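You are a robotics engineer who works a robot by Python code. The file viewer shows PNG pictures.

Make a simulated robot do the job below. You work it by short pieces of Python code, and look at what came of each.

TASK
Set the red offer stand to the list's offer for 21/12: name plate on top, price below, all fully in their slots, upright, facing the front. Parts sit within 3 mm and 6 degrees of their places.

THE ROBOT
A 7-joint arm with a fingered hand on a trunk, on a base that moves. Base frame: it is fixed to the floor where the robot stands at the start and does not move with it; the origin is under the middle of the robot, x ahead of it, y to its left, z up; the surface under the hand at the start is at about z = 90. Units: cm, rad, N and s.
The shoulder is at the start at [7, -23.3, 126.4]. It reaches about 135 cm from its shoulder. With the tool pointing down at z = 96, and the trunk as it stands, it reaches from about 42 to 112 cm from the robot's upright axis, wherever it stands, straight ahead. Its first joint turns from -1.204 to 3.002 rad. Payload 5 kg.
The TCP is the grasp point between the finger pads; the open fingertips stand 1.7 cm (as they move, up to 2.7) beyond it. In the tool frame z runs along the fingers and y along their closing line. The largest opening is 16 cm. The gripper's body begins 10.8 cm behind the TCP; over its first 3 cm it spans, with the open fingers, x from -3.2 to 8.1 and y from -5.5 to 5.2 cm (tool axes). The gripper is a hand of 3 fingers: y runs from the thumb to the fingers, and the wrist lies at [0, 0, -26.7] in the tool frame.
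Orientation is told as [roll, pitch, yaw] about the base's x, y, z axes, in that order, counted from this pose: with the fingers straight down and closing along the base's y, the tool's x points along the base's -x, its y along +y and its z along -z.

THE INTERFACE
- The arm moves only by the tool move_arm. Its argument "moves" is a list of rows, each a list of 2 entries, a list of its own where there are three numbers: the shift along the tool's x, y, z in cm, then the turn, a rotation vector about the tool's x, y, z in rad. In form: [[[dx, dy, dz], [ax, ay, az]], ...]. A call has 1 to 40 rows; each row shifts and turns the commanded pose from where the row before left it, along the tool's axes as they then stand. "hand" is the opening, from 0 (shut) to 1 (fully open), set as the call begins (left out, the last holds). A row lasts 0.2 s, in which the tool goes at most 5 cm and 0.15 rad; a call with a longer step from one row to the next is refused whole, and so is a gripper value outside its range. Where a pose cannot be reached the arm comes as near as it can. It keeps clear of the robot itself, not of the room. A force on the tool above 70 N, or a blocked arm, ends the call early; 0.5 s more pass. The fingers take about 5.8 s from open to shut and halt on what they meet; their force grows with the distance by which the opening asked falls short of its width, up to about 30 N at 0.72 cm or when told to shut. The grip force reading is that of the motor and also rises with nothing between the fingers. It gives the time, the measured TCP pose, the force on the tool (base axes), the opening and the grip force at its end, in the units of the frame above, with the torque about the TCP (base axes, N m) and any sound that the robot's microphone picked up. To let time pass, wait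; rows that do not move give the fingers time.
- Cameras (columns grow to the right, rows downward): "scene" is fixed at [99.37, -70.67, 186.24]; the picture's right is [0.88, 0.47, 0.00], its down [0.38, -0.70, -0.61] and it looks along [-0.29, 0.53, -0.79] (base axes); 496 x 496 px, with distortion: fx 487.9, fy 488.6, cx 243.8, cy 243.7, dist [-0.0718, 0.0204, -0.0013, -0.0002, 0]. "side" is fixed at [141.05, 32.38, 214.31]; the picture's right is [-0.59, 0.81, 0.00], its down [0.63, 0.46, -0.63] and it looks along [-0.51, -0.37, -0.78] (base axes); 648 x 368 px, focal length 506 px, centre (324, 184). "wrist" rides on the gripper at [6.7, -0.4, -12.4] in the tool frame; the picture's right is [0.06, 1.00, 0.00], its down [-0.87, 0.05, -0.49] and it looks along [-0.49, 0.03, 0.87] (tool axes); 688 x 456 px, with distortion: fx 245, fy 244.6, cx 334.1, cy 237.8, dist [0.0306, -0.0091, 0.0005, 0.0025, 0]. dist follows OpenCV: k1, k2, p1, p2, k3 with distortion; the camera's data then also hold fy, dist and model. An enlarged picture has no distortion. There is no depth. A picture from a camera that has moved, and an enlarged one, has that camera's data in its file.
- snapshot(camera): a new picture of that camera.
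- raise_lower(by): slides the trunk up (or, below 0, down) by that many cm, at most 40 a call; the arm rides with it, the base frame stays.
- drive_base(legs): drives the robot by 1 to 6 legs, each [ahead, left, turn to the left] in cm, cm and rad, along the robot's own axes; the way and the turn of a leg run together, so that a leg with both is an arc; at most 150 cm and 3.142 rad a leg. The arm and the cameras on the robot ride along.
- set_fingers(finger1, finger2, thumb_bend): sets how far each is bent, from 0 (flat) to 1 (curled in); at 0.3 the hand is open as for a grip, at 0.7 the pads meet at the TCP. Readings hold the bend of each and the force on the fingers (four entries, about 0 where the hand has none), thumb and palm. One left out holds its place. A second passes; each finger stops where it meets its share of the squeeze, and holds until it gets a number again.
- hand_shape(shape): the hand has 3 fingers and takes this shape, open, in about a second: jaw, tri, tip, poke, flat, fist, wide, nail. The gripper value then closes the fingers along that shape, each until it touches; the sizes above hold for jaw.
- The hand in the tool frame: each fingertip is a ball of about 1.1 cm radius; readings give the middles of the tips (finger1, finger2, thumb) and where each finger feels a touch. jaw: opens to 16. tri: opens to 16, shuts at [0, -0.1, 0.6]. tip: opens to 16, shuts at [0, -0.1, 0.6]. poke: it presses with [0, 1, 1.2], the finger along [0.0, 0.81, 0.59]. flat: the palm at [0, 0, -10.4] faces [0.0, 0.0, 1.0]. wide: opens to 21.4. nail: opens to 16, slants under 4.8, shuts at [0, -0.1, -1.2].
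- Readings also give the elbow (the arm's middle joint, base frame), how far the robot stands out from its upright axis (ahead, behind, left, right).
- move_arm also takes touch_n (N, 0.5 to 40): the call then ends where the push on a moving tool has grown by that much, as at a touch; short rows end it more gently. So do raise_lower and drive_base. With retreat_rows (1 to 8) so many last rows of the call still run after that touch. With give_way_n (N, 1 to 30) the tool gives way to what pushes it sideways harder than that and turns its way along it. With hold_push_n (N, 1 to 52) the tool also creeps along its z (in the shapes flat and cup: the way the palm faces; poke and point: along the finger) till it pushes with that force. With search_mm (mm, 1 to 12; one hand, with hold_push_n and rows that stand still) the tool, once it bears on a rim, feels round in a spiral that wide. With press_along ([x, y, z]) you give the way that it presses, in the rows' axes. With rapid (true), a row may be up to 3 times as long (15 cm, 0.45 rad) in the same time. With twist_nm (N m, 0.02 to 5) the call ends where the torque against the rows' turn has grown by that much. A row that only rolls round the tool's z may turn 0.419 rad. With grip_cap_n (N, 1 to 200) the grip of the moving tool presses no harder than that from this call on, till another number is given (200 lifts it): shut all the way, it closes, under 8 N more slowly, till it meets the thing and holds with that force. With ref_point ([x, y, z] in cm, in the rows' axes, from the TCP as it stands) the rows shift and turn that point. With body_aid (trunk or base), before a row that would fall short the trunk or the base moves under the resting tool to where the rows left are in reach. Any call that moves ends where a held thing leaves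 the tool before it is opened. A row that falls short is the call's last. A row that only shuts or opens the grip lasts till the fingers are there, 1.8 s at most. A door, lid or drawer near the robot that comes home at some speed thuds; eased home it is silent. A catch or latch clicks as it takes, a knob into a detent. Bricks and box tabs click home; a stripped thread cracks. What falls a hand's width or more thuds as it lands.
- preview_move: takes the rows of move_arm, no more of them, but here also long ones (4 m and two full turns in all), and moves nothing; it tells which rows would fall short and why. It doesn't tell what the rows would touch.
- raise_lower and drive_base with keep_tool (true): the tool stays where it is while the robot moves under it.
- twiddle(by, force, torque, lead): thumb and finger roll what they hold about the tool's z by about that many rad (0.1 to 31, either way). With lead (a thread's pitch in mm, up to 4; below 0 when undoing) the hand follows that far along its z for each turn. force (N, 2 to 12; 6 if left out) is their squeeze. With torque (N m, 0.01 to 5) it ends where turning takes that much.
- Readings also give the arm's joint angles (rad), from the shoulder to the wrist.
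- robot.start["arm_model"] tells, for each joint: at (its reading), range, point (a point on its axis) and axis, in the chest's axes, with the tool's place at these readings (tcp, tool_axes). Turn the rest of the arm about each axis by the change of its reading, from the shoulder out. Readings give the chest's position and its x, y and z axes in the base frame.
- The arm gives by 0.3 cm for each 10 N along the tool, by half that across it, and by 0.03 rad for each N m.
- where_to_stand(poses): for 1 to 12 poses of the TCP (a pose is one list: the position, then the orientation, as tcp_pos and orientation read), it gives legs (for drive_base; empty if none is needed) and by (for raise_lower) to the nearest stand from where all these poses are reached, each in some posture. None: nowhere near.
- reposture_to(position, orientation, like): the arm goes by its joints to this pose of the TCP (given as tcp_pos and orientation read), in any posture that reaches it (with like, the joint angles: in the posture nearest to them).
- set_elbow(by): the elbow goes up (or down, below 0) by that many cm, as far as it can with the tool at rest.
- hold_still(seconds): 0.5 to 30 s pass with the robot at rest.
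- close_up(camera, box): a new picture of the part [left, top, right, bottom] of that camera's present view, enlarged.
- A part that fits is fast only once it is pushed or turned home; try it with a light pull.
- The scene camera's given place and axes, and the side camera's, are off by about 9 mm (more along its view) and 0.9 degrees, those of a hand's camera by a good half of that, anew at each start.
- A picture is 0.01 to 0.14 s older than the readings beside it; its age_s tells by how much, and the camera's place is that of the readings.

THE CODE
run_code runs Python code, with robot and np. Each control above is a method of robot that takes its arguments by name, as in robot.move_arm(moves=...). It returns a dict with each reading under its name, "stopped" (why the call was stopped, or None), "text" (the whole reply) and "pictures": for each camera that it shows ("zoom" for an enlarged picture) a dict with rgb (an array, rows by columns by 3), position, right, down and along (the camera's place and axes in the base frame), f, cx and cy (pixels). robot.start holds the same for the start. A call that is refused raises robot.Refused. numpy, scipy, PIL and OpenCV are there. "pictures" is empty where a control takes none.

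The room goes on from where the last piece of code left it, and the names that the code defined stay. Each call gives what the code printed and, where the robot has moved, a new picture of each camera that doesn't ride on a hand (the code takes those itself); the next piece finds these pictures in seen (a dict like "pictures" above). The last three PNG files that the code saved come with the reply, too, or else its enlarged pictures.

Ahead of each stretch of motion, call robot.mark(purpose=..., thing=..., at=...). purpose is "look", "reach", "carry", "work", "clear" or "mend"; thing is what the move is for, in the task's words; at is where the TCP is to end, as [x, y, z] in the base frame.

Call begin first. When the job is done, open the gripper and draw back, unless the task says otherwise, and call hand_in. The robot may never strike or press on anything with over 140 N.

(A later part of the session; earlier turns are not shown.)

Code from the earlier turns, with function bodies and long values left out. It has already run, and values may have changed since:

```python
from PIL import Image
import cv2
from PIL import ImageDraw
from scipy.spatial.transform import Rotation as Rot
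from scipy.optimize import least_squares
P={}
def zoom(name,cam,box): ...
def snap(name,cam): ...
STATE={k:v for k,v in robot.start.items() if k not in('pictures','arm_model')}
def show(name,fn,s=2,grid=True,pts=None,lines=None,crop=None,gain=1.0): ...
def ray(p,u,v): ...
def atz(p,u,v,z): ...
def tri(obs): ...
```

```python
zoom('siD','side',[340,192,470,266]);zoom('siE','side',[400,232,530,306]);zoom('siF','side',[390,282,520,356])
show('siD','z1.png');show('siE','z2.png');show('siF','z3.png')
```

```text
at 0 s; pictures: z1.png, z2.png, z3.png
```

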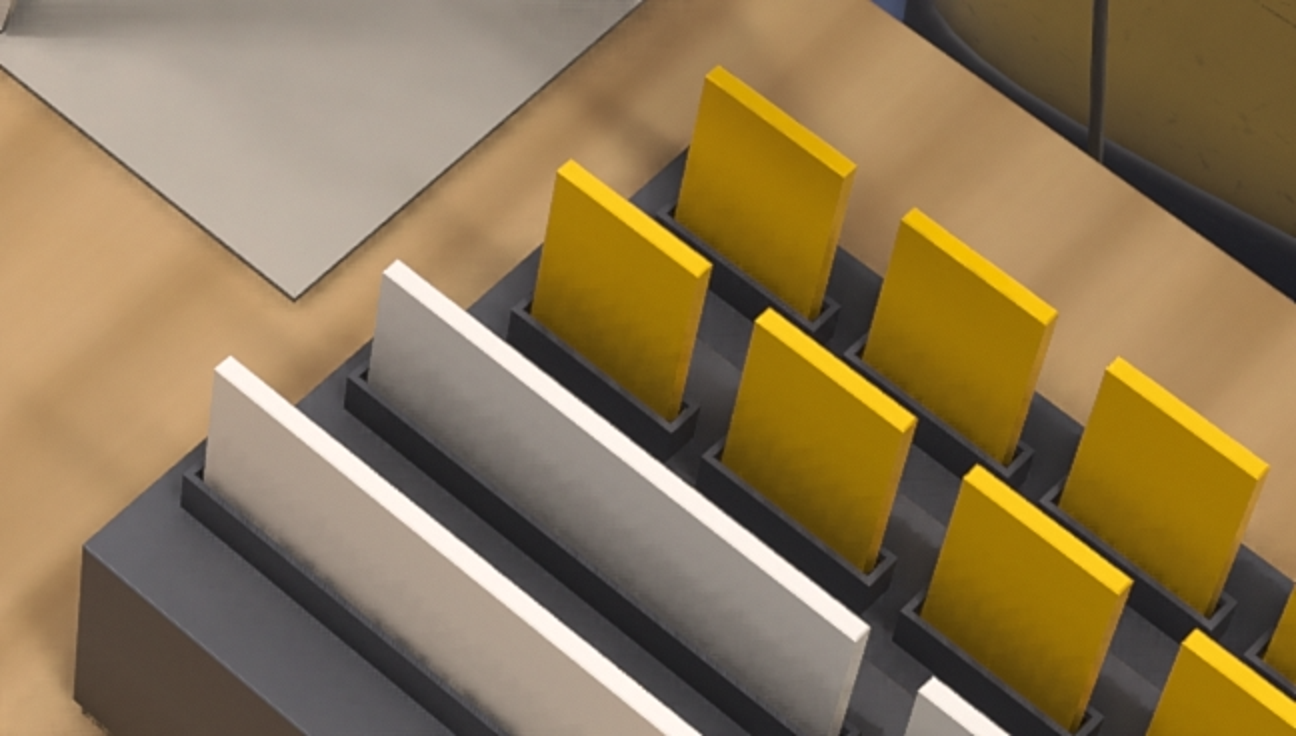

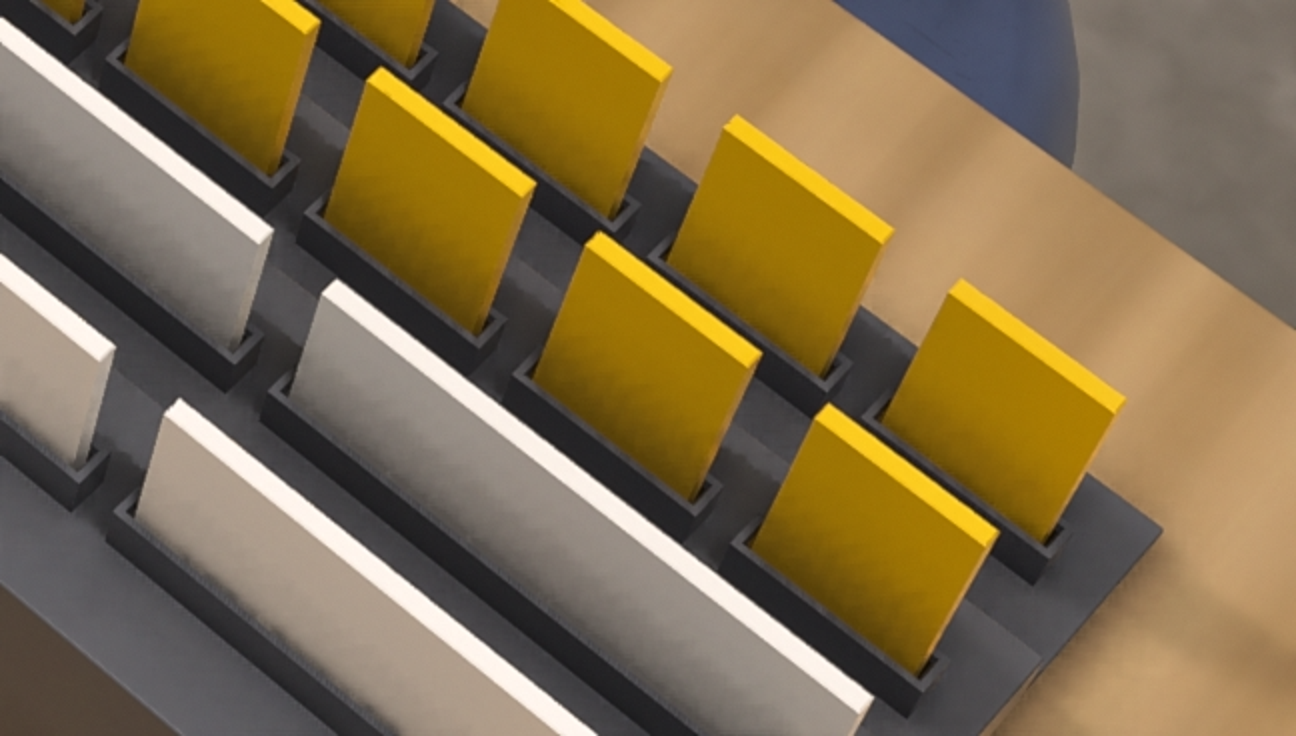

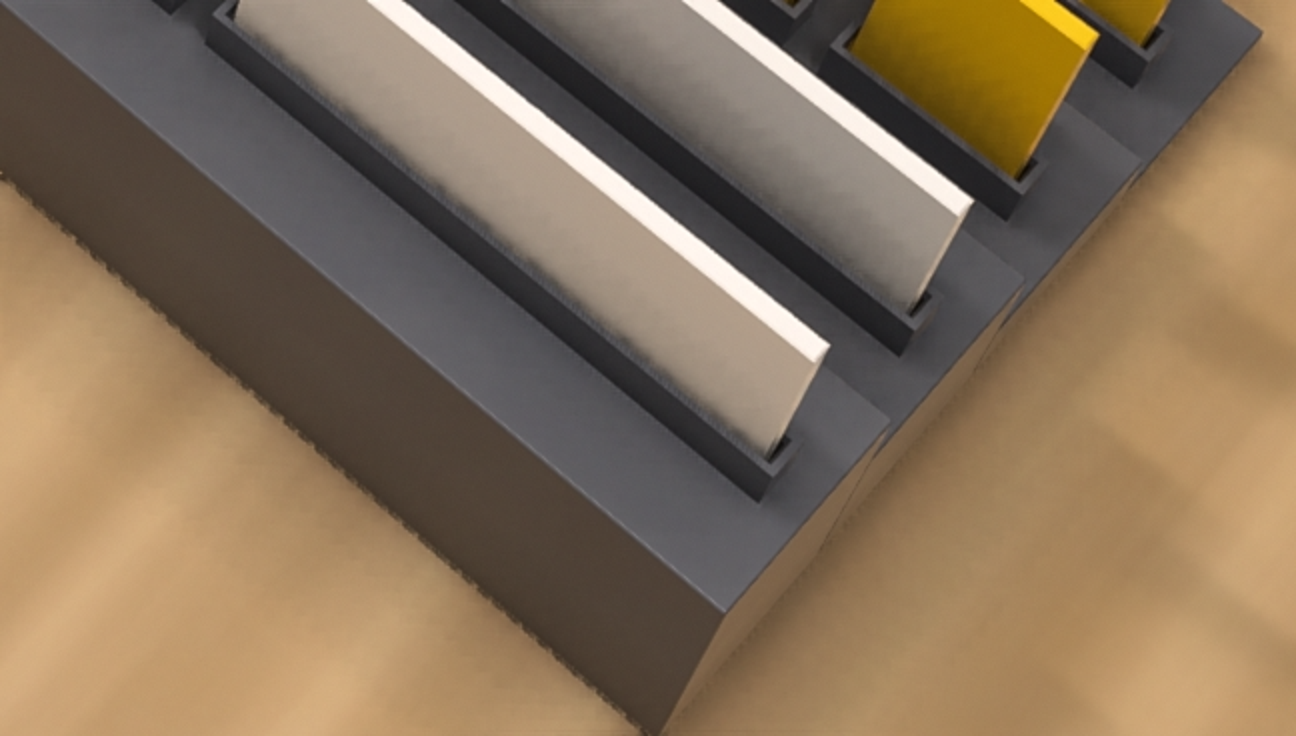

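```python
OBS=[]
def add(pic,txt,s=2,off=(0,0)):
    for line in txt.strip().split(';'):
        t=line.split()
        if not t: continue
        nm=t[0]
        for i in range(1,len(t),3):
            OBS.append((pic,nm+'.'+t[i],(float(t[i+1]))/s+off[0],(float(t[i+2]))/s+off[1]))
add('scA','d1 bl 663 520 fl 712 572 fr 936 355 br 886 300 fl0 718 603; d2 bl 899 285 fl 951 340; N bl 442 22 fl 494 74 fl0 499 114')
add('scB','N br 246 324 fr 298 373; d4 br 772 482 fr 823 528 fl 633 713 bl 580 668 fl0 626 755; d3 br 569 682 fr 621 730 fl 420 930 fl0 417 966')
add('scC','N bl 45 518 fl 98 570 fl0 104 609; d2 bl 510 783 fl 562 836 fr 776 623 br 724 572; d1 br 496 798 fr 549 852; d3 fl 862 533')
add('siA','N fl 695 254 bl 742 229 br 1079 657 fr 1029 684 fr0 1037 729; d1 fl 437 505 bl 484 482 br 591 627 fr 541 653; d2 fl 549 662 bl 597 637')
add('siB','d2 fl 266 10 fr 377 163 fr0 387 204; d3 fl 423 229 bl 472 203 br 589 362 fr 538 390; d4 fl 546 401 bl 596 374 br 719 541 fr 668 571 fr0 675 611')
add('siC','d1 fl 269 167 bl 316 143 br 422 289 fr 372 315; d2 fl 380 324 bl 428 298; d3 fl 537 543 bl 586 517 br 703 677 fr 651 705; N br 909 318 fr 860 346 fr0 868 390')
add('scD','A0 bl 163 298 fl 178 306 fr 297 197 br 280 187; A1 bl 327 143 fl 342 151 fr 454 46 br 438 38; B0 bl 374 360 fl 391 369 fr 511 253 br 494 243; B1 bl 537 199 fl 554 208 fr 667 97 br 649 87; C0 bl 590 455 fl 608 465 fr 966 87 br 948 78; D0 bl 835 513 fl 855 524; X easel 306 857 rtl 909 808; sA0 fl 190 502 fl0 192 538; sB0 fl 393 568 fl0 393 605; sC0 fl 603 622 fl0 601 658; sD0 fl 842 685 fl0 837 723')
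add('scE','A4 bl 105 202 fl 121 209 fr 215 119 br 200 112; B4 bl 313 238 fl 329 246 fr 423 153 br 407 146; B3 bl 174 375 fl 190 383 fr 291 285 br 274 277; C1 bl 325 509 fl 343 517 fr 649 193 br 632 185; D1 bl 565 545 fl 584 554 fr 886 217 br 868 209; D0 br 527 591 fr 545 600; C0 br 285 552 fr 303 561; X rtr 961 425; sD1 fr 867 361; sC1 fr 639 333; sB4 fr 413 335; sA4 fr 215 297')
add('scF','A2 bl 257 442 fl 274 450 fr 384 346 br 367 338; A3 bl 411 297 fl 428 305 fr 532 205 br 515 197; B2 bl 477 494 fl 495 502 fr 606 392 br 588 384')
add('siD','A0 fl 706 77 bl 719 66 br 857 167 fr 845 178; A1 fl 902 219 bl 914 208 br 1058 313 fr 1046 324; A2 fl 1106 368 bl 1118 357 br 1269 467 fr 1257 479; B0 fl 558 171 bl 571 160 br 712 265 fr 699 277; B1 fl 756 320 bl 769 308 br 917 419 fr 904 432; B2 fl 964 477 bl 977 465 br 1133 581 fr 1120 594; C0 fl 383 271 bl 397 260 br 870 628 fr 857 641; D0 fl 215 368 bl 230 356; X easel 295 298 rtl 84 546; sD0 fl 183 476 fl0 181 507; sC0 fl 347 376 fl0 345 407; sB0 fl 511 309 fl0 507 340')
add('siE','A3 fl 724 126 bl 736 115 br 894 231 fr 883 243; A4 fl 949 292 bl 961 280 br 1126 401 fr 1115 414; B3 fl 586 244 bl 599 232 br 762 354 fr 750 367; B4 fl 816 417 bl 828 404 br 999 533 fr 987 546; C1 fl 322 292 bl 336 280 br 873 699 fr 861 713; D0 br 114 347 fr 100 360; D1 fl 166 412 bl 180 399; sB4 fr 920 689 fr0 907 717; sA4 fr 1047 558 fr0 1034 584')
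add('siF','D1 br 829 346 fr 816 361; X rtr 723 611; sD1 fr 772 474 fr0 760 502; sC1 fr 914 328 fr0 900 355')
names=sorted(set(o[1] for o in OBS))
T0={}
for n in names:
    ob=[o for o in OBS if o[1]==n]
    if len(set(P[o[0]]['cam'] for o in ob))>1:
        X,e=tri([(P[o[0]],o[2],o[3]) for o in ob]);T0[n]=X;print(n,X,np.round(max(e),2))
print('easel top',tri([(P['sc0'],217,161),(P['si0'],401,177)]),tri([(P['sc0'],50,328),(P['si0'],285,87)]))
```

```text
A0.bl [53.758  0.768 98.25 ] 0.6
A0.br [54.526  5.786 98.256] 0.67
A0.fl [54.301  0.67  98.266] 0.64
A0.fr [55.087  5.696 98.243] 0.65
A1.bl [54.862  7.811 98.301] 0.68
A1.br [55.64  12.817 98.326] 0.74
A1.fl [55.387  7.722 98.303] 0.7
A1.fr [56.19  12.724 98.349] 0.74
A2.bl [55.941 14.863 98.348] 0.79
A2.br [56.712 19.876 98.364] 0.85
A2.fl [56.5   14.77  98.385] 0.79
A2.fr [57.275 19.787 98.384] 0.85
A3.bl [57.02  21.934 98.36 ] 0.86
A3.br [57.793 26.957 98.389] 0.95
A3.fl [57.582 21.829 98.402] 0.85
A3.fr [58.344 26.876 98.403] 0.93
A4.bl [58.063 29.032 98.327] 0.98
A4.br [58.881 34.031 98.406] 1.05
A4.fl [58.631 28.928 98.369] 0.97
A4.fr [59.414 33.953 98.403] 1.04
B0.bl [ 60.726  -0.329 100.412] 0.61
B0.br [ 61.551   4.705 100.497] 0.64
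B0.fl [ 61.274  -0.419 100.432] 0.61
B0.fr [ 62.098   4.613 100.475] 0.64
B1.bl [ 61.809   6.684 100.448] 0.67
B1.br [ 62.604  11.738 100.516] 0.74
B1.fl [ 62.361   6.596 100.45 ] 0.68
B1.fr [ 63.178  11.652 100.493] 0.73
B2.bl [ 62.902  13.746 100.49 ] 0.77
B2.br [ 63.684  18.806 100.537] 0.82
B2.fl [ 63.466  13.654 100.531] 0.78
B2.fr [ 64.253  18.718 100.563] 0.83
B3.bl [ 63.949  20.822 100.494] 0.89
B3.br [ 64.748  25.871 100.536] 0.93
B3.fl [ 64.492  20.715 100.512] 0.89
B3.fr [ 65.305  25.787 100.545] 0.91
B4.bl [ 65.082  27.876 100.584] 0.96
B4.br [ 65.863  32.926 100.573] 1.01
B4.fl [ 65.617  27.788 100.577] 0.95
B4.fr [ 66.403  32.831 100.598] 1.01
C0.bl [ 67.637  -1.935 102.057] 0.57
C0.br [ 69.897  14.219 102.295] 1.04
C0.fl [ 68.186  -2.039 102.081] 0.57
C0.fr [ 70.449  14.137 102.295] 1.03
C1.bl [ 70.406  16.19  102.145] 0.82
C1.br [ 72.899  32.308 102.263] 1.04
C1.fl [ 70.971  16.078 102.203] 0.82
C1.fr [ 73.434  32.227 102.263] 1.02
D0.bl [ 74.566  -3.008 104.72 ] 0.57
D0.br [ 77.094  13.062 104.875] 0.78
D0.fl [ 75.129  -3.11  104.739] 0.57
D0.fr [ 77.625  12.969 104.884] 0.78
D1.bl [ 77.337  15.103 104.839] 0.82
D1.br [ 79.83   31.179 104.92 ] 1.03
D1.fl [ 77.886  15.008 104.865] 0.81
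D1.fr [ 80.367  31.097 104.928] 1.01
N.bl [ 76.418 -45.525  99.65 ] 0.08
N.br [ 81.877 -29.152  99.901] 0.23
N.fl [ 77.819 -45.921  99.684] 0.08
N.fr [ 83.254 -29.61   99.883] 0.21
X.easel [62.457 -7.609 89.207] 0.45
X.rtl [78.011 -5.008 97.836] 0.52
X.rtr [83.723 32.014 98.146] 1.04
d1.bl [ 83.354 -49.83   92.707] 0.19
d1.br [ 85.262 -44.123  92.72 ] 0.09
d1.fl [ 84.706 -50.245  92.779] 0.16
d1.fr [ 86.667 -44.587  92.745] 0.07
d2.bl [ 85.386 -43.757  92.75 ] 0.07
d2.fl [ 86.766 -44.195  92.761] 0.1
d2.fr [ 88.643 -38.477  92.755] 0.02
d3.br [ 89.981 -29.928  92.908] 0.17
d3.fl [ 89.428 -36.067  92.853] 0.09
d3.fr [ 91.377 -30.398  92.951] 0.19
d4.bl [ 90.063 -29.541  92.903] 0.18
d4.br [ 91.956 -23.841  93.009] 0.21
d4.fl [ 91.444 -29.968  93.011] 0.19
d4.fr [ 93.325 -24.302  92.995] 0.22
sA4.fr [59.862 34.316 91.482] 1.03
sB0.fl [61.571 -0.953 93.453] 0.58
sB0.fl0 [61.546 -0.907 91.867] 0.59
sB4.fr [66.826 33.151 93.69 ] 1.01
sC0.fl [68.48  -2.54  96.834] 0.55
sC0.fl0 [68.454 -2.472 95.304] 0.56
sC1.fr [73.853 32.572 97.074] 1.01
sD0.fl [75.439 -3.577 99.468] 0.56
sD0.fl0 [75.423 -3.545 97.935] 0.57
sD1.fr [80.769 31.446 99.728] 1.02
easel top (array([ 56.651,  -2.285, 109.713]), [np.float64(1.4002697243602311), np.float64(1.4002697243602429)]) (array([ 48.415, -51.294, 108.555]), [np.float64(1.0793641477368394), np.float64(1.0793641477368439)])
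at 0 s; pictures: none, as the robot has not moved
```

```python
zoom('w0A','wrist',[295,215,475,335]);zoom('w0B','wrist',[520,160,688,310]);zoom('siH','side',[200,0,330,110])
show('w0A','z1.png',gain=1.3);show('w0B','z2.png');show('siH','z3.png',gain=1.5)
```

```text
at 0 s; pictures: z1.png, z2.png, z3.png
```

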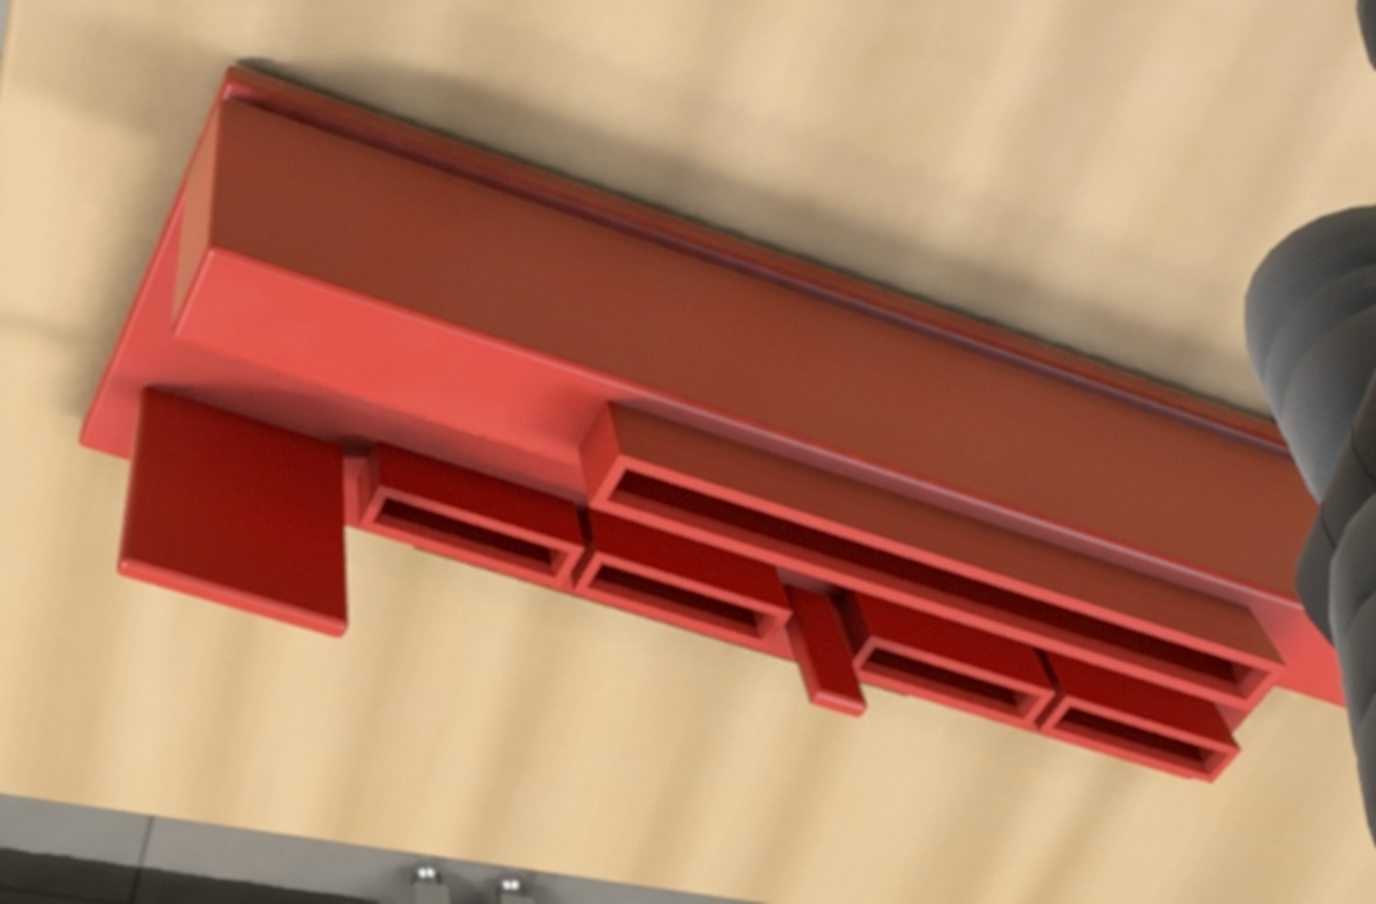

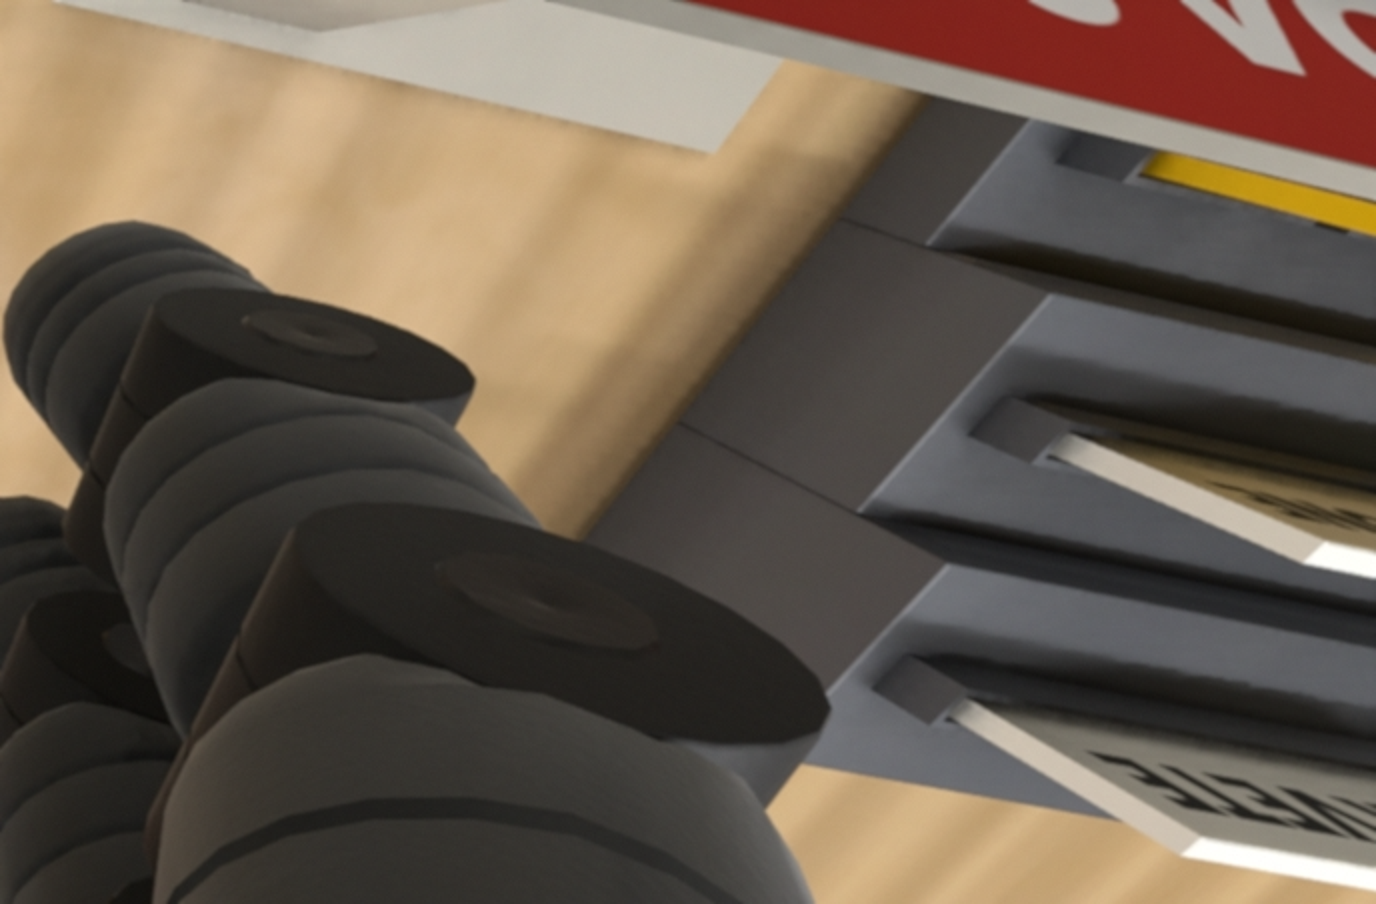

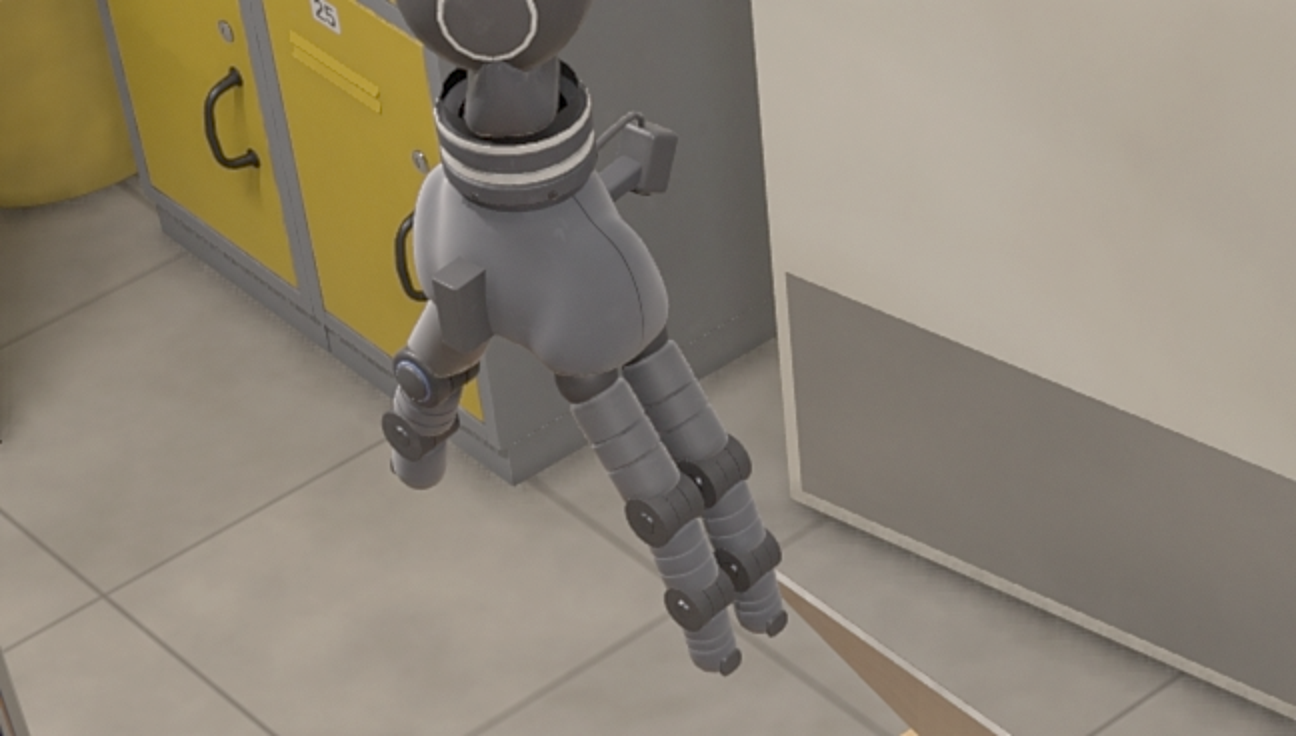

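```python
add('w0A','N bl 622 456 fl 589 506 br 1286 664 fr 1249 709 bl0 611 403; d1 bl 380 486 fl 360 528 br 585 546 fr 558 588; d2 bl 598 549 fl 573 591 br 792 612 fr 762 651; d3 bl 873 637 br 1057 692; d4 bl 1066 696 fl 1037 731 br 1241 748 fr 1212 782')
add('w0B','X easel 712 154; C0 bl 1325 540 fl 1306 563; D0 bl 1200 837 fl 1182 857; sD0 fl 931 724 fl0 875 688; sC0 fl 1030 464 fl0 972 434')
R0=np.diag([-1.,1,-1])
def RM(o): return Rot.from_euler('xyz',o).as_matrix()@R0
def Rz(a): return Rot.from_euler('z',a).as_matrix()
def rows_from(poses,p0,Rr0):
    rows=[];p,R=np.array(p0,float),Rr0
    for q,Q in poses:
        rows.append([(R.T@(q-p)).tolist(),Rot.from_matrix(R.T@Q).as_rotvec().tolist()]);p,R=np.array(q,float),Q
    return rows
def prev(wps):
    poses=[(np.array(w[:3],float),RM([0,0,np.radians(w[3])])) for w in wps]
    r=robot.preview_move(moves=rows_from(poses,STATE['tcp_pos'],RM(STATE['orientation'])));print(r['text']);return r
r=prev([(50,-10,120,-30),(69,6,112,-98.7),(69,6,100,-98.7),(69,6,114,-98.7),(75,-16,115,-13),(80,-38,112,71.6),(80,-38,103,71.6),(80,-38,112,71.6),(70,-10,118,-13),(58,31,108,-98.7),(58,31,96,-98.7),(58,31,115,-98.7),(75,-10,115,-13),(85,-47,110,71.6),(85,-47,97,71.6),(91.5,-27,97,71.6)])
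print(r.keys())
r=prev([(50,-10,120,30),(69,6,112,81.3),(69,6,100,81.3),(69,6,114,81.3),(75,-16,115,-13),(80,-38,112,-108.4),(80,-38,103,-108.4),(80,-38,112,-108.4),(70,-10,118,-13),(58,31,108,81.3),(58,31,96,81.3),(58,31,115,81.3),(75,-10,115,-13),(85,-47,110,-108.4),(85,-47,97,-108.4),(91.5,-27,97,-108.4)])
```

```text
would fall short: row 2, 3, 4, 5, 9, 10, 11, 12, 13, 14, 16 (row 2: joint 2, 5 at its end (1 is at the shoulder); short by 22.3 cm and 1.03 rad; another posture of the arm reaches the last pose; with body_aid the robot looks for a place from which the rows are in reach)
fingertips at the last pose, as now bent (base frame): [[82.4, -25.4, 96.5], [83.4, -22.6, 96.5], [100.2, -29.8, 96.7]]
dict_keys(['stopped', 'text', 'would fall short', 'fingertips at the last pose, as now bent (base frame)', 'pictures'])
would fall short: row 2, 3, 4, 5, 9, 10, 11, 12, 13, 14, 16 (row 2: joint 2, 5 at its end (1 is at the shoulder); short by 22.4 cm and 0.768 rad; another posture of the arm reaches the last pose; with body_aid the robot looks for a place from which the rows are in reach)
fingertips at the last pose, as now bent (base frame): [[100.5, -28.3, 96.5], [99.5, -31.1, 96.5], [82.7, -23.9, 96.7]]
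at 0 s; pictures: scene, side
```

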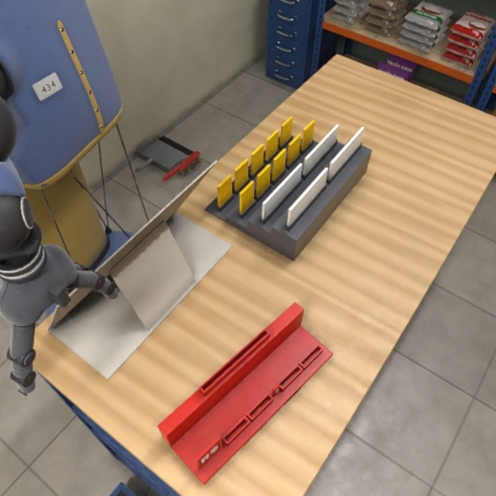

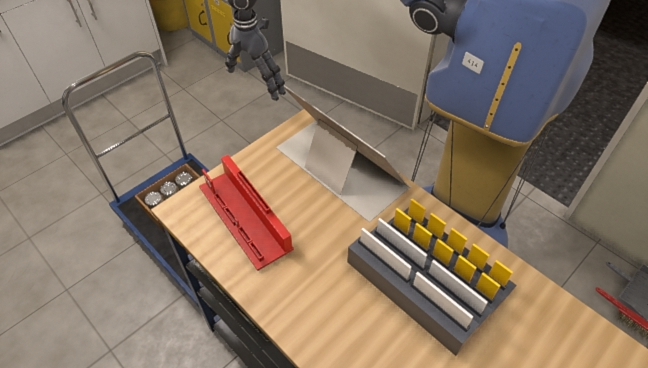

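```python
AM=robot.start['arm_model'];QA=np.array(AM['at']);QR=np.array(AM['range']);PT=np.array(AM['point']);AX=np.array(AM['axis']);AX/=np.linalg.norm(AX,axis=1)[:,None]
def fk(q,chest,CA=np.eye(3),full=False):
    R=np.eye(3);t=np.zeros(3);pts=[]
    for i in range(7):
        pts.append(R@PT[i]+t)
        Ri=Rot.from_rotvec(AX[i]*(q[i]-QA[i])).as_matrix();ti=PT[i]-Ri@PT[i]
        t=R@ti+t;R=R@Ri
    p=R@np.array(AM['tcp'])+t;Q=R@np.array(AM['tool_axes']).T
    if full: return CA@p+chest,CA@Q,[CA@a+chest for a in pts]
    return CA@p+chest,CA@Q
ch=np.array(STATE['chest position']);CA=np.array(STATE['chest axes']).T
print(fk(np.array(STATE['joint angles']),ch,CA))
def ik(p,R,q0,chest,w=0.02):
    mid=QR.mean(1);half=(QR[:,1]-QR[:,0])/2
    def f(q):
        a,A=fk(q,chest)
        return np.r_[(a-p),30*Rot.from_matrix(R.T@A).as_rotvec(),w*10*((q-mid)/half)**3,w*(q-q0)]
    s=least_squares(f,np.clip(q0,QR[:,0]+1e-3,QR[:,1]-1e-3),bounds=(QR[:,0],QR[:,1]),max_nfev=200)
    return s.x,np.linalg.norm(s.fun[:6])
wps=[(50,-10,120,-30),(69,6,112,-98.7),(69,6,100,-98.7),(75,-16,115,-13),(80,-38,112,71.6),(80,-38,103,71.6),(70,-10,118,-13),(58,31,108,-98.7),(58,31,96,-98.7),(54,3,108,-98.7),(75,-10,115,-13),(85,-47,110,71.6),(85,-47,97,71.6),(91.5,-27,97,71.6)]
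for dz,dy in [(0,0),(25,0),(25,20)]:
    q=np.array(STATE['joint angles']);print(dz,dy)
    c=ch+[0,dy,dz]
    for w in wps:
        q,e=ik(np.array(w[:3]),RM([0,0,np.radians(w[3])]),q,c)
        print(w,np.round(q,2),round(e,2),np.round(fk(q,c,full=True)[2][3]))
print(robot.where_to_stand(poses=[[w[0],w[1],w[2],0,0,float(np.radians(w[3]))] for w in wps[:12]])['text'])
```

```text
(array([ 60.342, -51.794, 119.71 ]), array([[-1.   ,  0.   ,  0.001],
       [ 0.   ,  1.   , -0.005],
       [-0.001, -0.005, -1.   ]]))
0 0
(50, -10, 120, -30) [-0.6   2.57  1.15  2.32 -1.11  0.68  2.26] 0.0 [ 36. -51. 166.]
(69, 6, 112, -98.7) [-1.15  2.57  1.45  1.94 -1.28  0.4   3.  ] 12.07 [ 52. -51. 146.]
(69, 6, 100, -98.7) [-1.15  2.57  1.22  2.   -1.04  0.29  3.  ] 13.17 [ 52. -51. 146.]
(75, -16, 115, -13) [-1.    2.57  1.25  1.78 -1.47  0.46  1.38] 0.17 [ 49. -51. 152.]
(80, -38, 112, 71.6) [-0.74  2.51  0.62  1.67 -1.13  0.61 -0.39] 0.0 [ 41. -55. 159.]
(80, -38, 103, 71.6) [-0.85  2.48  0.63  1.7  -1.06  0.49 -0.35] 0.0 [ 43. -56. 155.]
(70, -10, 118, -13) [-1.    2.57  1.36  1.9  -1.47  0.48  1.54] 1.77 [ 49. -51. 153.]
(58, 31, 108, -98.7) [-1.15  2.57  1.34  2.15 -0.78  0.24  3.  ] 30.05 [ 52. -51. 146.]
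(58, 31, 96, -98.7) [-1.15  2.57  1.12  2.22 -0.59  0.08  3.  ] 31.14 [ 52. -51. 145.]
(54, 3, 108, -98.7) [-1.15  2.57  1.45  2.1  -1.33  0.48  3.  ] 13.71 [ 52. -51. 146.]
(75, -10, 115, -13) [-1.08  2.57  1.38  1.81 -1.47  0.41  1.46] 2.8 [ 51. -51. 149.]
(85, -47, 110, 71.6) [-0.8   2.51  0.53  1.47 -1.11  0.65 -0.58] 0.0 [ 43. -55. 157.]
(85, -47, 97, 71.6) [-0.96  2.47  0.55  1.5  -0.99  0.51 -0.51] 0.0 [ 46. -57. 150.]
(91.5, -27, 97, 71.6) [-1.15  2.57  0.95  1.47 -1.15  0.38 -0.37] 2.74 [ 52. -51. 145.]
25 0
(50, -10, 120, -30) [-1.15  2.57  1.19  2.42 -1.2   0.13  2.32] 0.49 [ 52. -51. 170.]
(69, 6, 112, -98.7) [-1.15  2.57  0.96  2.06 -0.76  0.13  3.  ] 15.74 [ 52. -51. 170.]
(69, 6, 100, -98.7) [-1.15  2.57  0.75  2.1  -0.53  0.01  3.  ] 20.09 [ 52. -52. 169.]
(75, -16, 115, -13) [-1.15  2.57  0.94  1.89 -1.04  0.21  1.49] 2.01 [ 52. -51. 170.]
(80, -38, 112, 71.6) [-1.06  2.48  0.61  1.69 -0.9   0.33 -0.31] 0.0 [ 48. -56. 171.]
(80, -38, 103, 71.6) [-1.15  2.55  0.5   1.65 -0.72  0.29 -0.25] 0.0 [ 52. -53. 168.]
(70, -10, 118, -13) [-1.15  2.57  1.06  2.01 -1.09  0.19  1.63] 3.11 [ 52. -51. 170.]
(58, 31, 108, -98.7) [-1.15  2.57  0.92  2.26 -0.43 -0.04  3.  ] 34.05 [ 52. -51. 170.]
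(58, 31, 96, -98.7) [-1.15  2.57  0.79  2.28 -0.34 -0.09  3.  ] 38.64 [ 52. -52. 169.]
(54, 3, 108, -98.7) [-1.15  2.57  0.82  2.26 -0.64 -0.01  3.  ] 15.38 [ 52. -52. 169.]
(75, -10, 115, -13) [-1.15  2.57  0.97  1.93 -0.99  0.19  1.55] 5.29 [ 52. -51. 170.]
(85, -47, 110, 71.6) [-1.11  2.48  0.54  1.48 -0.86  0.42 -0.47] 0.0 [ 49. -56. 169.]
(85, -47, 97, 71.6) [-1.15  2.57  0.27  1.54 -0.45  0.34 -0.29] 3.91 [ 52. -53. 168.]
(91.5, -27, 97, 71.6) [-1.15  2.57  0.51  1.66 -0.51  0.21 -0.18] 12.12 [ 52. -52. 168.]
25 20
(50, -10, 120, -30) [-0.73  2.32  0.58  2.45 -0.97  0.13  1.91] 0.0 [ 36. -43. 179.]
(69, 6, 112, -98.7) [-1.15  2.57  0.9   1.99 -0.98  0.17  3.  ] 3.32 [ 52. -31. 170.]
(69, 6, 100, -98.7) [-1.15  2.57  0.65  2.03 -0.65  0.03  3.  ] 7.85 [ 52. -32. 169.]
(75, -16, 115, -13) [-0.98  2.44  0.61  1.84 -0.93  0.29  1.25] 0.0 [ 46. -38. 174.]
(80, -38, 112, 71.6) [-1.    2.36  0.4   1.52 -0.84  0.44 -0.59] 0.0 [ 43. -42. 171.]
(80, -38, 103, 71.6) [-1.13  2.38  0.39  1.47 -0.72  0.39 -0.56] 0.0 [ 46. -41. 166.]
(70, -10, 118, -13) [-0.94  2.45  0.68  1.99 -0.97  0.26  1.39] 0.0 [ 45. -37. 176.]
(58, 31, 108, -98.7) [-1.15  2.57  0.86  2.23 -0.59  0.01  3.  ] 20.01 [ 52. -31. 169.]
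(58, 31, 96, -98.7) [-1.15  2.57  0.68  2.25 -0.42 -0.09  3.  ] 24.39 [ 52. -32. 169.]
(54, 3, 108, -98.7) [-1.15  2.44  0.78  2.27 -0.88 -0.01  3.  ] 5.92 [ 49. -38. 168.]
(75, -10, 115, -13) [-1.02  2.5   0.69  1.86 -0.95  0.28  1.33] 0.0 [ 48. -35. 173.]
(85, -47, 110, 71.6) [-1.11  2.4   0.34  1.23 -0.77  0.6  -0.72] 0.0 [ 47. -40. 168.]
(85, -47, 97, 71.6) [-1.15  2.55 -0.03  1.35 -0.2   0.5  -0.35] 4.3 [ 51. -35. 167.]
(91.5, -27, 97, 71.6) [-1.15  2.57  0.29  1.48 -0.42  0.36 -0.3 ] 7.43 [ 52. -33. 168.]
legs: [[0.0, 7.5, 0.0]]
by: 0.0
at 0 s; pictures: scene, side
```

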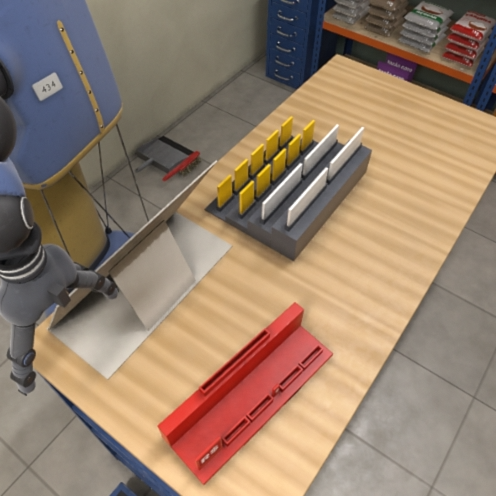

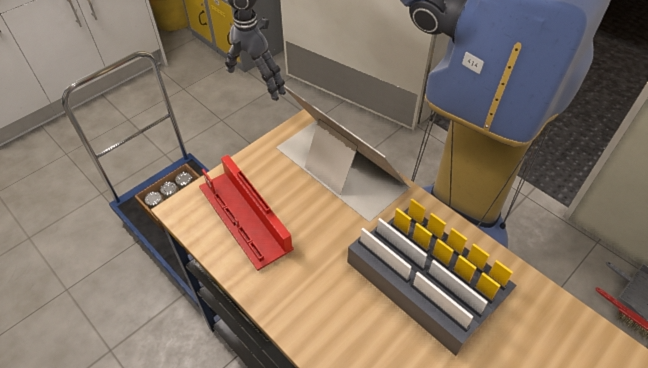

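```python
wpsA=[(50,-10,120,-30),(69,6,112,-98.7),(69,6,100,-98.7),(75,-16,115,-13),(80,-38,112,71.6),(80,-38,103,71.6),(70,-10,118,-13),(58,31,108,-98.7),(58,31,96,-98.7),(66,30,98,-98.7),(54,3,108,-98.7),(54,3,96,-98.7),(75,-10,115,-13),(85,-47,110,71.6),(85,-47,97,71.6),(91.5,-27,97,71.6)]
wpsB=[(w[0],w[1],w[2],{-30:30,-98.7:81.3,-13:-13,71.6:-108.4}[w[3]]) for w in wpsA]
for W,dz in [(wpsA,0),(wpsA,15),(wpsA,26),(wpsB,0),(wpsB,20)]:
    q=np.array([2.4,0.5,-2.0,2.3,-1.1,0.6,2.0 if W is wpsA else 1.]);print(dz)
    c=ch+[0,0,dz]
    for w in W:
        q,e=ik(np.array(w[:3]),RM([0,0,np.radians(w[3])]),q,c)
        print(w,np.round(q,2),round(e,2),np.round(fk(q,c,full=True)[2][3]))
```

```text
0
(50, -10, 120, -30) [ 2.49  0.59 -1.92  2.32 -1.17  0.67  2.26] 0.0 [ 38. -52. 165.]
(69, 6, 112, -98.7) [ 2.04  0.25 -1.78  1.67 -1.47  0.52  3.  ] 4.72 [ 57. -34. 151.]
(69, 6, 100, -98.7) [ 1.81  0.29 -1.71  1.7  -1.47  0.3   3.  ] 5.41 [ 60. -36. 139.]
(75, -16, 115, -13) [ 2.34  0.49 -2.21  1.81 -1.19  0.59  1.44] 0.0 [ 45. -47. 161.]
(80, -38, 112, 71.6) [ 2.32  0.7  -2.35  1.65 -1.28  0.53 -0.45] 0.0 [ 42. -57. 155.]
(80, -38, 103, 71.6) [ 2.17  0.75 -2.28  1.68 -1.25  0.4  -0.42] 0.0 [ 44. -60. 149.]
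(70, -10, 118, -13) [ 2.39  0.44 -2.14  1.89 -1.17  0.64  1.59] 0.0 [ 44. -44. 163.]
(58, 31, 108, -98.7) [ 2.06 -0.29 -1.83  1.29 -1.47  0.72  3.  ] 10.4 [ 54.  -4. 151.]
(58, 31, 96, -98.7) [ 1.78 -0.23 -1.75  1.33 -1.47  0.43  3.  ] 11.06 [ 60.  -7. 137.]
(66, 30, 98, -98.7) [ 1.81 -0.2  -1.76  1.26 -1.47  0.4   3.  ] 7.14 [ 60.  -9. 139.]
(54, 3, 108, -98.7) [ 1.97  0.39 -1.69  1.96 -1.47  0.53  3.  ] 12.08 [ 56. -41. 147.]
(54, 3, 96, -98.7) [ 1.66  0.46 -1.59  2.01 -1.47  0.24  3.  ] 12.09 [ 59. -45. 131.]
(75, -10, 115, -13) [ 2.32  0.41 -2.17  1.79 -1.16  0.61  1.53] 0.0 [ 47. -43. 161.]
(85, -47, 110, 71.6) [ 2.25  0.71 -2.39  1.43 -1.3   0.54 -0.67] 0.0 [ 43. -58. 152.]
(85, -47, 97, 71.6) [ 2.03  0.79 -2.26  1.46 -1.26  0.36 -0.63] 0.0 [ 45. -61. 143.]
(91.5, -27, 97, 71.6) [ 1.97  0.49 -2.22  1.37 -1.19  0.44 -0.41] 0.0 [ 55. -47. 145.]
15
(50, -10, 120, -30) [ 2.25  0.56 -1.99  2.41 -1.12  0.35  2.34] 0.0 [ 46. -50. 172.]
(69, 6, 112, -98.7) [ 1.75  0.29 -1.69  1.71 -1.47  0.24  3.  ] 5.36 [ 61. -36. 151.]
(69, 6, 100, -98.7) [ 1.52  0.31 -1.63  1.69 -1.47  0.01  3.  ] 4.35 [ 62. -37. 139.]
(75, -16, 115, -13) [ 2.1   0.53 -2.16  1.86 -1.16  0.35  1.49] 0.0 [ 51. -49. 165.]
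(80, -38, 112, 71.6) [ 2.06  0.78 -2.23  1.68 -1.23  0.32 -0.41] 0.0 [ 45. -61. 160.]
(80, -38, 103, 71.6) [ 1.89  0.8  -2.16  1.66 -1.2   0.2  -0.42] 0.0 [ 47. -61. 153.]
(70, -10, 118, -13) [ 2.16  0.48 -2.12  1.96 -1.14  0.38  1.65] 0.0 [ 51. -46. 169.]
(58, 31, 108, -98.7) [ 1.71 -0.21 -1.72  1.34 -1.47  0.34  3.  ] 10.97 [ 61.  -8. 149.]
(58, 31, 96, -98.7) [ 1.42 -0.14 -1.62  1.37 -1.47 -0.    3.  ] 9.48 [ 61. -12. 133.]
(66, 30, 98, -98.7) [ 1.5  -0.15 -1.66  1.27 -1.47  0.04  3.  ] 5.94 [ 62. -11. 137.]
(54, 3, 108, -98.7) [ 1.58  0.47 -1.57  2.02 -1.47  0.17  3.  ] 11.81 [ 59. -45. 142.]
(54, 3, 96, -98.7) [ 1.3   0.49 -1.5   2.01 -1.47 -0.13  3.  ] 9.75 [ 57. -47. 128.]
(75, -10, 115, -13) [ 2.09  0.44 -2.13  1.83 -1.14  0.37  1.57] 0.0 [ 53. -44. 166.]
(85, -47, 110, 71.6) [ 2.    0.79 -2.24  1.46 -1.25  0.34 -0.63] 0.0 [ 46. -61. 157.]
(85, -47, 97, 71.6) [ 1.75  0.82 -2.1   1.41 -1.2   0.19 -0.66] 0.0 [ 48. -62. 147.]
(91.5, -27, 97, 71.6) [ 1.74  0.51 -2.11  1.31 -1.16  0.26 -0.44] 0.0 [ 57. -48. 148.]
26
(50, -10, 120, -30) [ 2.05  0.52 -2.06  2.41 -1.1   0.11  2.34] 0.0 [ 52. -48. 175.]
(69, 6, 112, -98.7) [ 1.54  0.31 -1.63  1.7  -1.47  0.03  3.  ] 4.48 [ 62. -37. 151.]
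(69, 6, 100, -98.7) [ 1.32  0.3  -1.59  1.64 -1.47 -0.21  3.  ] 2.31 [ 60. -36. 139.]
(75, -16, 115, -13) [ 1.91  0.55 -2.12  1.84 -1.14  0.19  1.48] 0.0 [ 54. -50. 168.]
(80, -38, 112, 71.6) [ 1.86  0.8  -2.14  1.65 -1.19  0.18 -0.43] 0.0 [ 47. -61. 163.]
(80, -38, 103, 71.6) [ 1.68  0.8  -2.05  1.59 -1.16  0.07 -0.47] 0.0 [ 48. -61. 156.]
(70, -10, 118, -13) [ 1.97  0.48 -2.1   1.95 -1.12  0.21  1.65] 0.0 [ 55. -46. 171.]
(58, 31, 108, -98.7) [ 1.44 -0.14 -1.63  1.37 -1.47  0.03  3.  ] 9.67 [ 62. -12. 145.]
(58, 31, 96, -98.7) [ 1.18 -0.11 -1.55  1.35 -1.47 -0.31  3.  ] 6.61 [ 58. -13. 132.]
(66, 30, 98, -98.7) [ 1.28 -0.14 -1.59  1.23 -1.47 -0.22  3.  ] 3.5 [ 60. -12. 137.]
(54, 3, 108, -98.7) [ 1.32  0.49 -1.51  2.02 -1.47 -0.11  3.  ] 9.97 [ 57. -47. 140.]
(54, 3, 96, -98.7) [ 1.09  0.46 -1.48  1.95 -1.47 -0.37  3.  ] 6.81 [ 53. -45. 129.]
(75, -10, 115, -13) [ 1.91  0.45 -2.11  1.81 -1.12  0.21  1.55] 0.0 [ 57. -45. 168.]
(85, -47, 110, 71.6) [ 1.79  0.81 -2.13  1.42 -1.2   0.21 -0.65] 0.0 [ 47. -62. 160.]
(85, -47, 97, 71.6) [ 1.54  0.8  -1.98  1.31 -1.15  0.09 -0.71] 0.0 [ 49. -61. 150.]
(91.5, -27, 97, 71.6) [ 1.55  0.5  -2.02  1.21 -1.13  0.15 -0.51] 0.0 [ 58. -47. 150.]
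0
(50, -10, 120, 30) [ 2.49  0.59 -1.93  2.32 -1.17  0.67  1.21] 0.0 [ 37. -52. 165.]
(69, 6, 112, 81.3) [ 2.27  0.22 -2.05  1.83 -1.09  0.58  0.17] 0.0 [ 51. -32. 161.]
(69, 6, 100, 81.3) [ 2.09  0.21 -2.06  1.86 -1.07  0.39  0.2 ] 0.0 [ 56. -32. 153.]
(75, -16, 115, -13) [ 2.34  0.49 -2.21  1.81 -1.19  0.59  1.45] 0.0 [ 45. -47. 161.]
(80, -38, 112, -108.4) [ 2.3   0.71 -2.31  1.64 -1.31  0.52  2.68] 0.0 [ 42. -58. 154.]
(80, -38, 103, -108.4) [ 2.15  0.77 -2.24  1.67 -1.29  0.38  2.72] 0.0 [ 44. -60. 148.]
(70, -10, 118, -13) [ 2.39  0.44 -2.15  1.9  -1.17  0.64  1.59] 0.0 [ 44. -44. 163.]
(58, 31, 108, 81.3) [ 2.21 -0.17 -1.89  1.69 -1.04  0.58  0.49] 0.0 [ 52. -10. 158.]
(58, 31, 96, 81.3) [ 2.02 -0.2  -1.93  1.7  -1.07  0.38  0.49] 0.0 [ 57.  -9. 149.]
(66, 30, 98, 81.3) [ 2.02 -0.18 -1.97  1.55 -1.08  0.46  0.33] 0.0 [ 57. -10. 149.]
(54, 3, 108, 81.3) [ 2.25  0.32 -1.94  2.21 -1.07  0.44  0.47] 0.0 [ 50. -37. 160.]
(54, 3, 96, 81.3) [ 2.06  0.28 -2.    2.22 -1.06  0.22  0.48] 0.0 [ 56. -35. 151.]
(75, -10, 115, -13) [ 2.32  0.41 -2.17  1.79 -1.16  0.61  1.53] 0.0 [ 47. -43. 161.]
(85, -47, 110, -108.4) [ 2.23  0.72 -2.36  1.42 -1.33  0.52  2.46] 0.0 [ 43. -58. 152.]
(85, -47, 97, -108.4) [ 2.01  0.8  -2.22  1.45 -1.28  0.34  2.5 ] 0.0 [ 45. -61. 143.]
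(91.5, -27, 97, -108.4) [ 1.94  0.51 -2.15  1.35 -1.25  0.4   2.71] 0.0 [ 55. -48. 143.]
20
(50, -10, 120, 30) [ 2.17  0.54 -2.03  2.42 -1.1   0.24  1.3 ] 0.0 [ 49. -49. 173.]
(69, 6, 112, 81.3) [ 1.96  0.21 -2.06  1.85 -1.07  0.26  0.19] 0.0 [ 59. -32. 166.]
(69, 6, 100, 81.3) [ 1.76  0.2  -2.07  1.78 -1.08  0.09  0.14] 0.0 [ 62. -31. 156.]
(75, -16, 115, -13) [ 2.02  0.54 -2.14  1.85 -1.15  0.28  1.49] 0.0 [ 53. -50. 166.]
(80, -38, 112, -108.4) [ 1.94  0.8  -2.13  1.67 -1.25  0.23  2.72] 0.0 [ 46. -62. 160.]
(80, -38, 103, -108.4) [ 1.76  0.82 -2.05  1.63 -1.23  0.12  2.69] 0.0 [ 47. -62. 153.]
(70, -10, 118, -13) [ 2.07  0.48 -2.11  1.96 -1.13  0.3   1.66] 0.0 [ 53. -46. 170.]
(58, 31, 108, 81.3) [ 1.88 -0.21 -1.95  1.67 -1.09  0.26  0.46] 0.0 [ 59.  -8. 162.]
(58, 31, 96, 81.3) [ 1.66 -0.22 -1.98  1.58 -1.13  0.08  0.38] 0.0 [ 61.  -8. 150.]
(66, 30, 98, 81.3) [ 1.68 -0.2  -2.    1.45 -1.13  0.16  0.24] 0.0 [ 61.  -9. 151.]
(54, 3, 108, 81.3) [ 1.93  0.25 -2.04  2.19 -1.06  0.07  0.45] 0.0 [ 59. -34. 164.]
(54, 3, 96, 81.3) [ 1.71  0.24 -2.09  2.1  -1.08 -0.12  0.38] 0.0 [ 62. -34. 152.]
(75, -10, 115, -13) [ 2.01  0.45 -2.12  1.83 -1.13  0.29  1.57] 0.0 [ 55. -45. 167.]
(85, -47, 110, -108.4) [ 1.88  0.82 -2.14  1.44 -1.26  0.26  2.49] 0.0 [ 46. -62. 157.]
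(85, -47, 97, -108.4) [ 1.62  0.82 -1.99  1.36 -1.21  0.12  2.44] 0.0 [ 48. -62. 148.]
(91.5, -27, 97, -108.4) [ 1.6   0.53 -1.97  1.25 -1.21  0.15  2.64] 0.0 [ 57. -49. 147.]
at 0 s; pictures: none, as the robot has not moved
```

```python
pw=P['w0'];Rt=RM(pw['state']['orientation']);pt=np.array(pw['state']['tcp_pos'])
CAMT=Rt.T@(pw['position']-pt);CAMR=Rt.T@np.c_[pw['right'],pw['down'],pw['along']];print(CAMT,CAMR)
def wproj(p,R,X):
    c=(R@CAMR).T@(np.array(X)-(p+R@CAMT));return np.round([334+245*c[0]/c[2],238+245*c[1]/c[2]])
q0=np.array(STATE['joint angles'])
for w in [(49,0,121,42),(52,2,122,42)]:
    p=np.array(w[:3],float);R=RM([0,0,np.radians(w[3])])
    print({n:tuple(wproj(p,R,(T0[n+'.bl']+T0[n+'.br'])/2-[0,0,3]).astype(int).tolist()) for n in ['A0','A2','A4','B0','B4','C0','C1','D0','D1']},wproj(p,R,(49,-10,98)),wproj(p,R,(44,-45,98)))
    q1,e=ik(p,R,np.array([2.4,0.5,-2.0,2.3,-1.1,0.6,1]),ch);print(q1,e)
    for s in np.linspace(0,1,11):
        a,A,pts=fk(q0+(q1-q0)*s,ch,full=True);print(round(s,1),a,A[:,2],pts[3])
```

```text
[  6.482  -0.37  -12.404] [[ 0.061 -0.869 -0.49 ]
 [ 0.998  0.052  0.032]
 [-0.002 -0.491  0.871]]
{'A0': (325, 189), 'A2': (371, 250), 'A4': (408, 298), 'B0': (289, 218), 'B4': (380, 320), 'C0': (276, 266), 'C1': (338, 326), 'D0': (242, 295), 'D1': (309, 351)} [277.  94.] [ -84. -398.]
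[ 2.458  0.417 -1.837  2.251 -1.108  0.693  1.158] 0.0008705151082658248
0.0 [ 60.36  -51.827 120.144] [ 0.004 -0.01  -1.   ] [ 18.768 -64.677 162.976]
0.1 [ 56.009 -56.507 118.917] [ 0.098  0.167 -0.981] [  9.35  -71.449 155.784]
0.2 [ 54.342 -55.838 115.458] [ 0.172  0.361 -0.917] [  4.762 -76.3   145.659]
0.3 [ 55.535 -50.295 112.457] [ 0.197  0.544 -0.816] [  5.755 -79.013 135.156]
0.4 [ 58.098 -41.039 111.801] [ 0.154  0.686 -0.71 ] [ 11.823 -79.48  126.884]
0.5 [ 59.912 -29.724 113.775] [ 0.052  0.765 -0.642] [ 21.336 -77.712 122.921]
0.6 [ 59.467 -18.233 117.172] [-0.076  0.762 -0.643] [ 31.913 -73.833 124.363]
0.7 [ 56.666  -8.371 120.165] [-0.178  0.673 -0.718] [ 40.968 -68.063 131.109]
0.8 [ 52.818  -1.582 121.482] [-0.207  0.503 -0.839] [ 46.269 -60.704 141.922]
0.9 [ 49.825   1.266 121.238] [-0.142  0.27  -0.952] [ 46.398 -52.106 154.731]
1.0 [ 49.   0. 121.] [-0.  0. -1.] [ 41.002 -42.644 167.099]
{'A0': (329, 165), 'A2': (376, 230), 'A4': (413, 281), 'B0': (293, 195), 'B4': (384, 304), 'C0': (279, 245), 'C1': (341, 310), 'D0': (244, 274), 'D1': (312, 335)} [281.  60.] [ -95. -489.]
[ 2.464  0.371 -1.871  2.164 -1.106  0.707  1.105] 0.0006873759098289416
0.0 [ 60.36  -51.827 120.144] [ 0.004 -0.01  -1.   ] [ 18.768 -64.677 162.976]
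0.1 [ 56.194 -56.816 118.868] [ 0.1    0.173 -0.98 ] [  9.348 -71.59  155.552]
0.2 [ 54.77  -56.344 115.257] [ 0.176  0.372 -0.911] [  4.9   -76.481 145.167]
0.3 [ 56.321 -50.833 112.103] [ 0.201  0.558 -0.805] [  6.178 -79.122 134.474]
0.4 [ 59.329 -41.424 111.394] [ 0.155  0.702 -0.695] [ 12.62  -79.406 126.164]
0.5 [ 61.588 -29.793 113.462] [ 0.047  0.78  -0.624] [ 22.495 -77.353 122.355]
0.6 [ 61.505 -17.869 117.071] [-0.087  0.775 -0.626] [ 33.314 -73.105 124.12 ]
0.7 [ 58.958  -7.522 120.323] [-0.192  0.682 -0.706] [ 42.408 -66.914 131.273]
0.8 [ 55.303  -0.265 121.886] [-0.22   0.508 -0.833] [ 47.519 -59.108 142.46 ]
0.9 [ 52.527   2.978 121.89 ] [-0.15   0.272 -0.95 ] [ 47.269 -50.072 155.489]
1.0 [ 52.   2. 122.] [-0.  0. -1.] [ 41.407 -40.212 167.833]
at 0 s; pictures: none, as the robot has not moved
```

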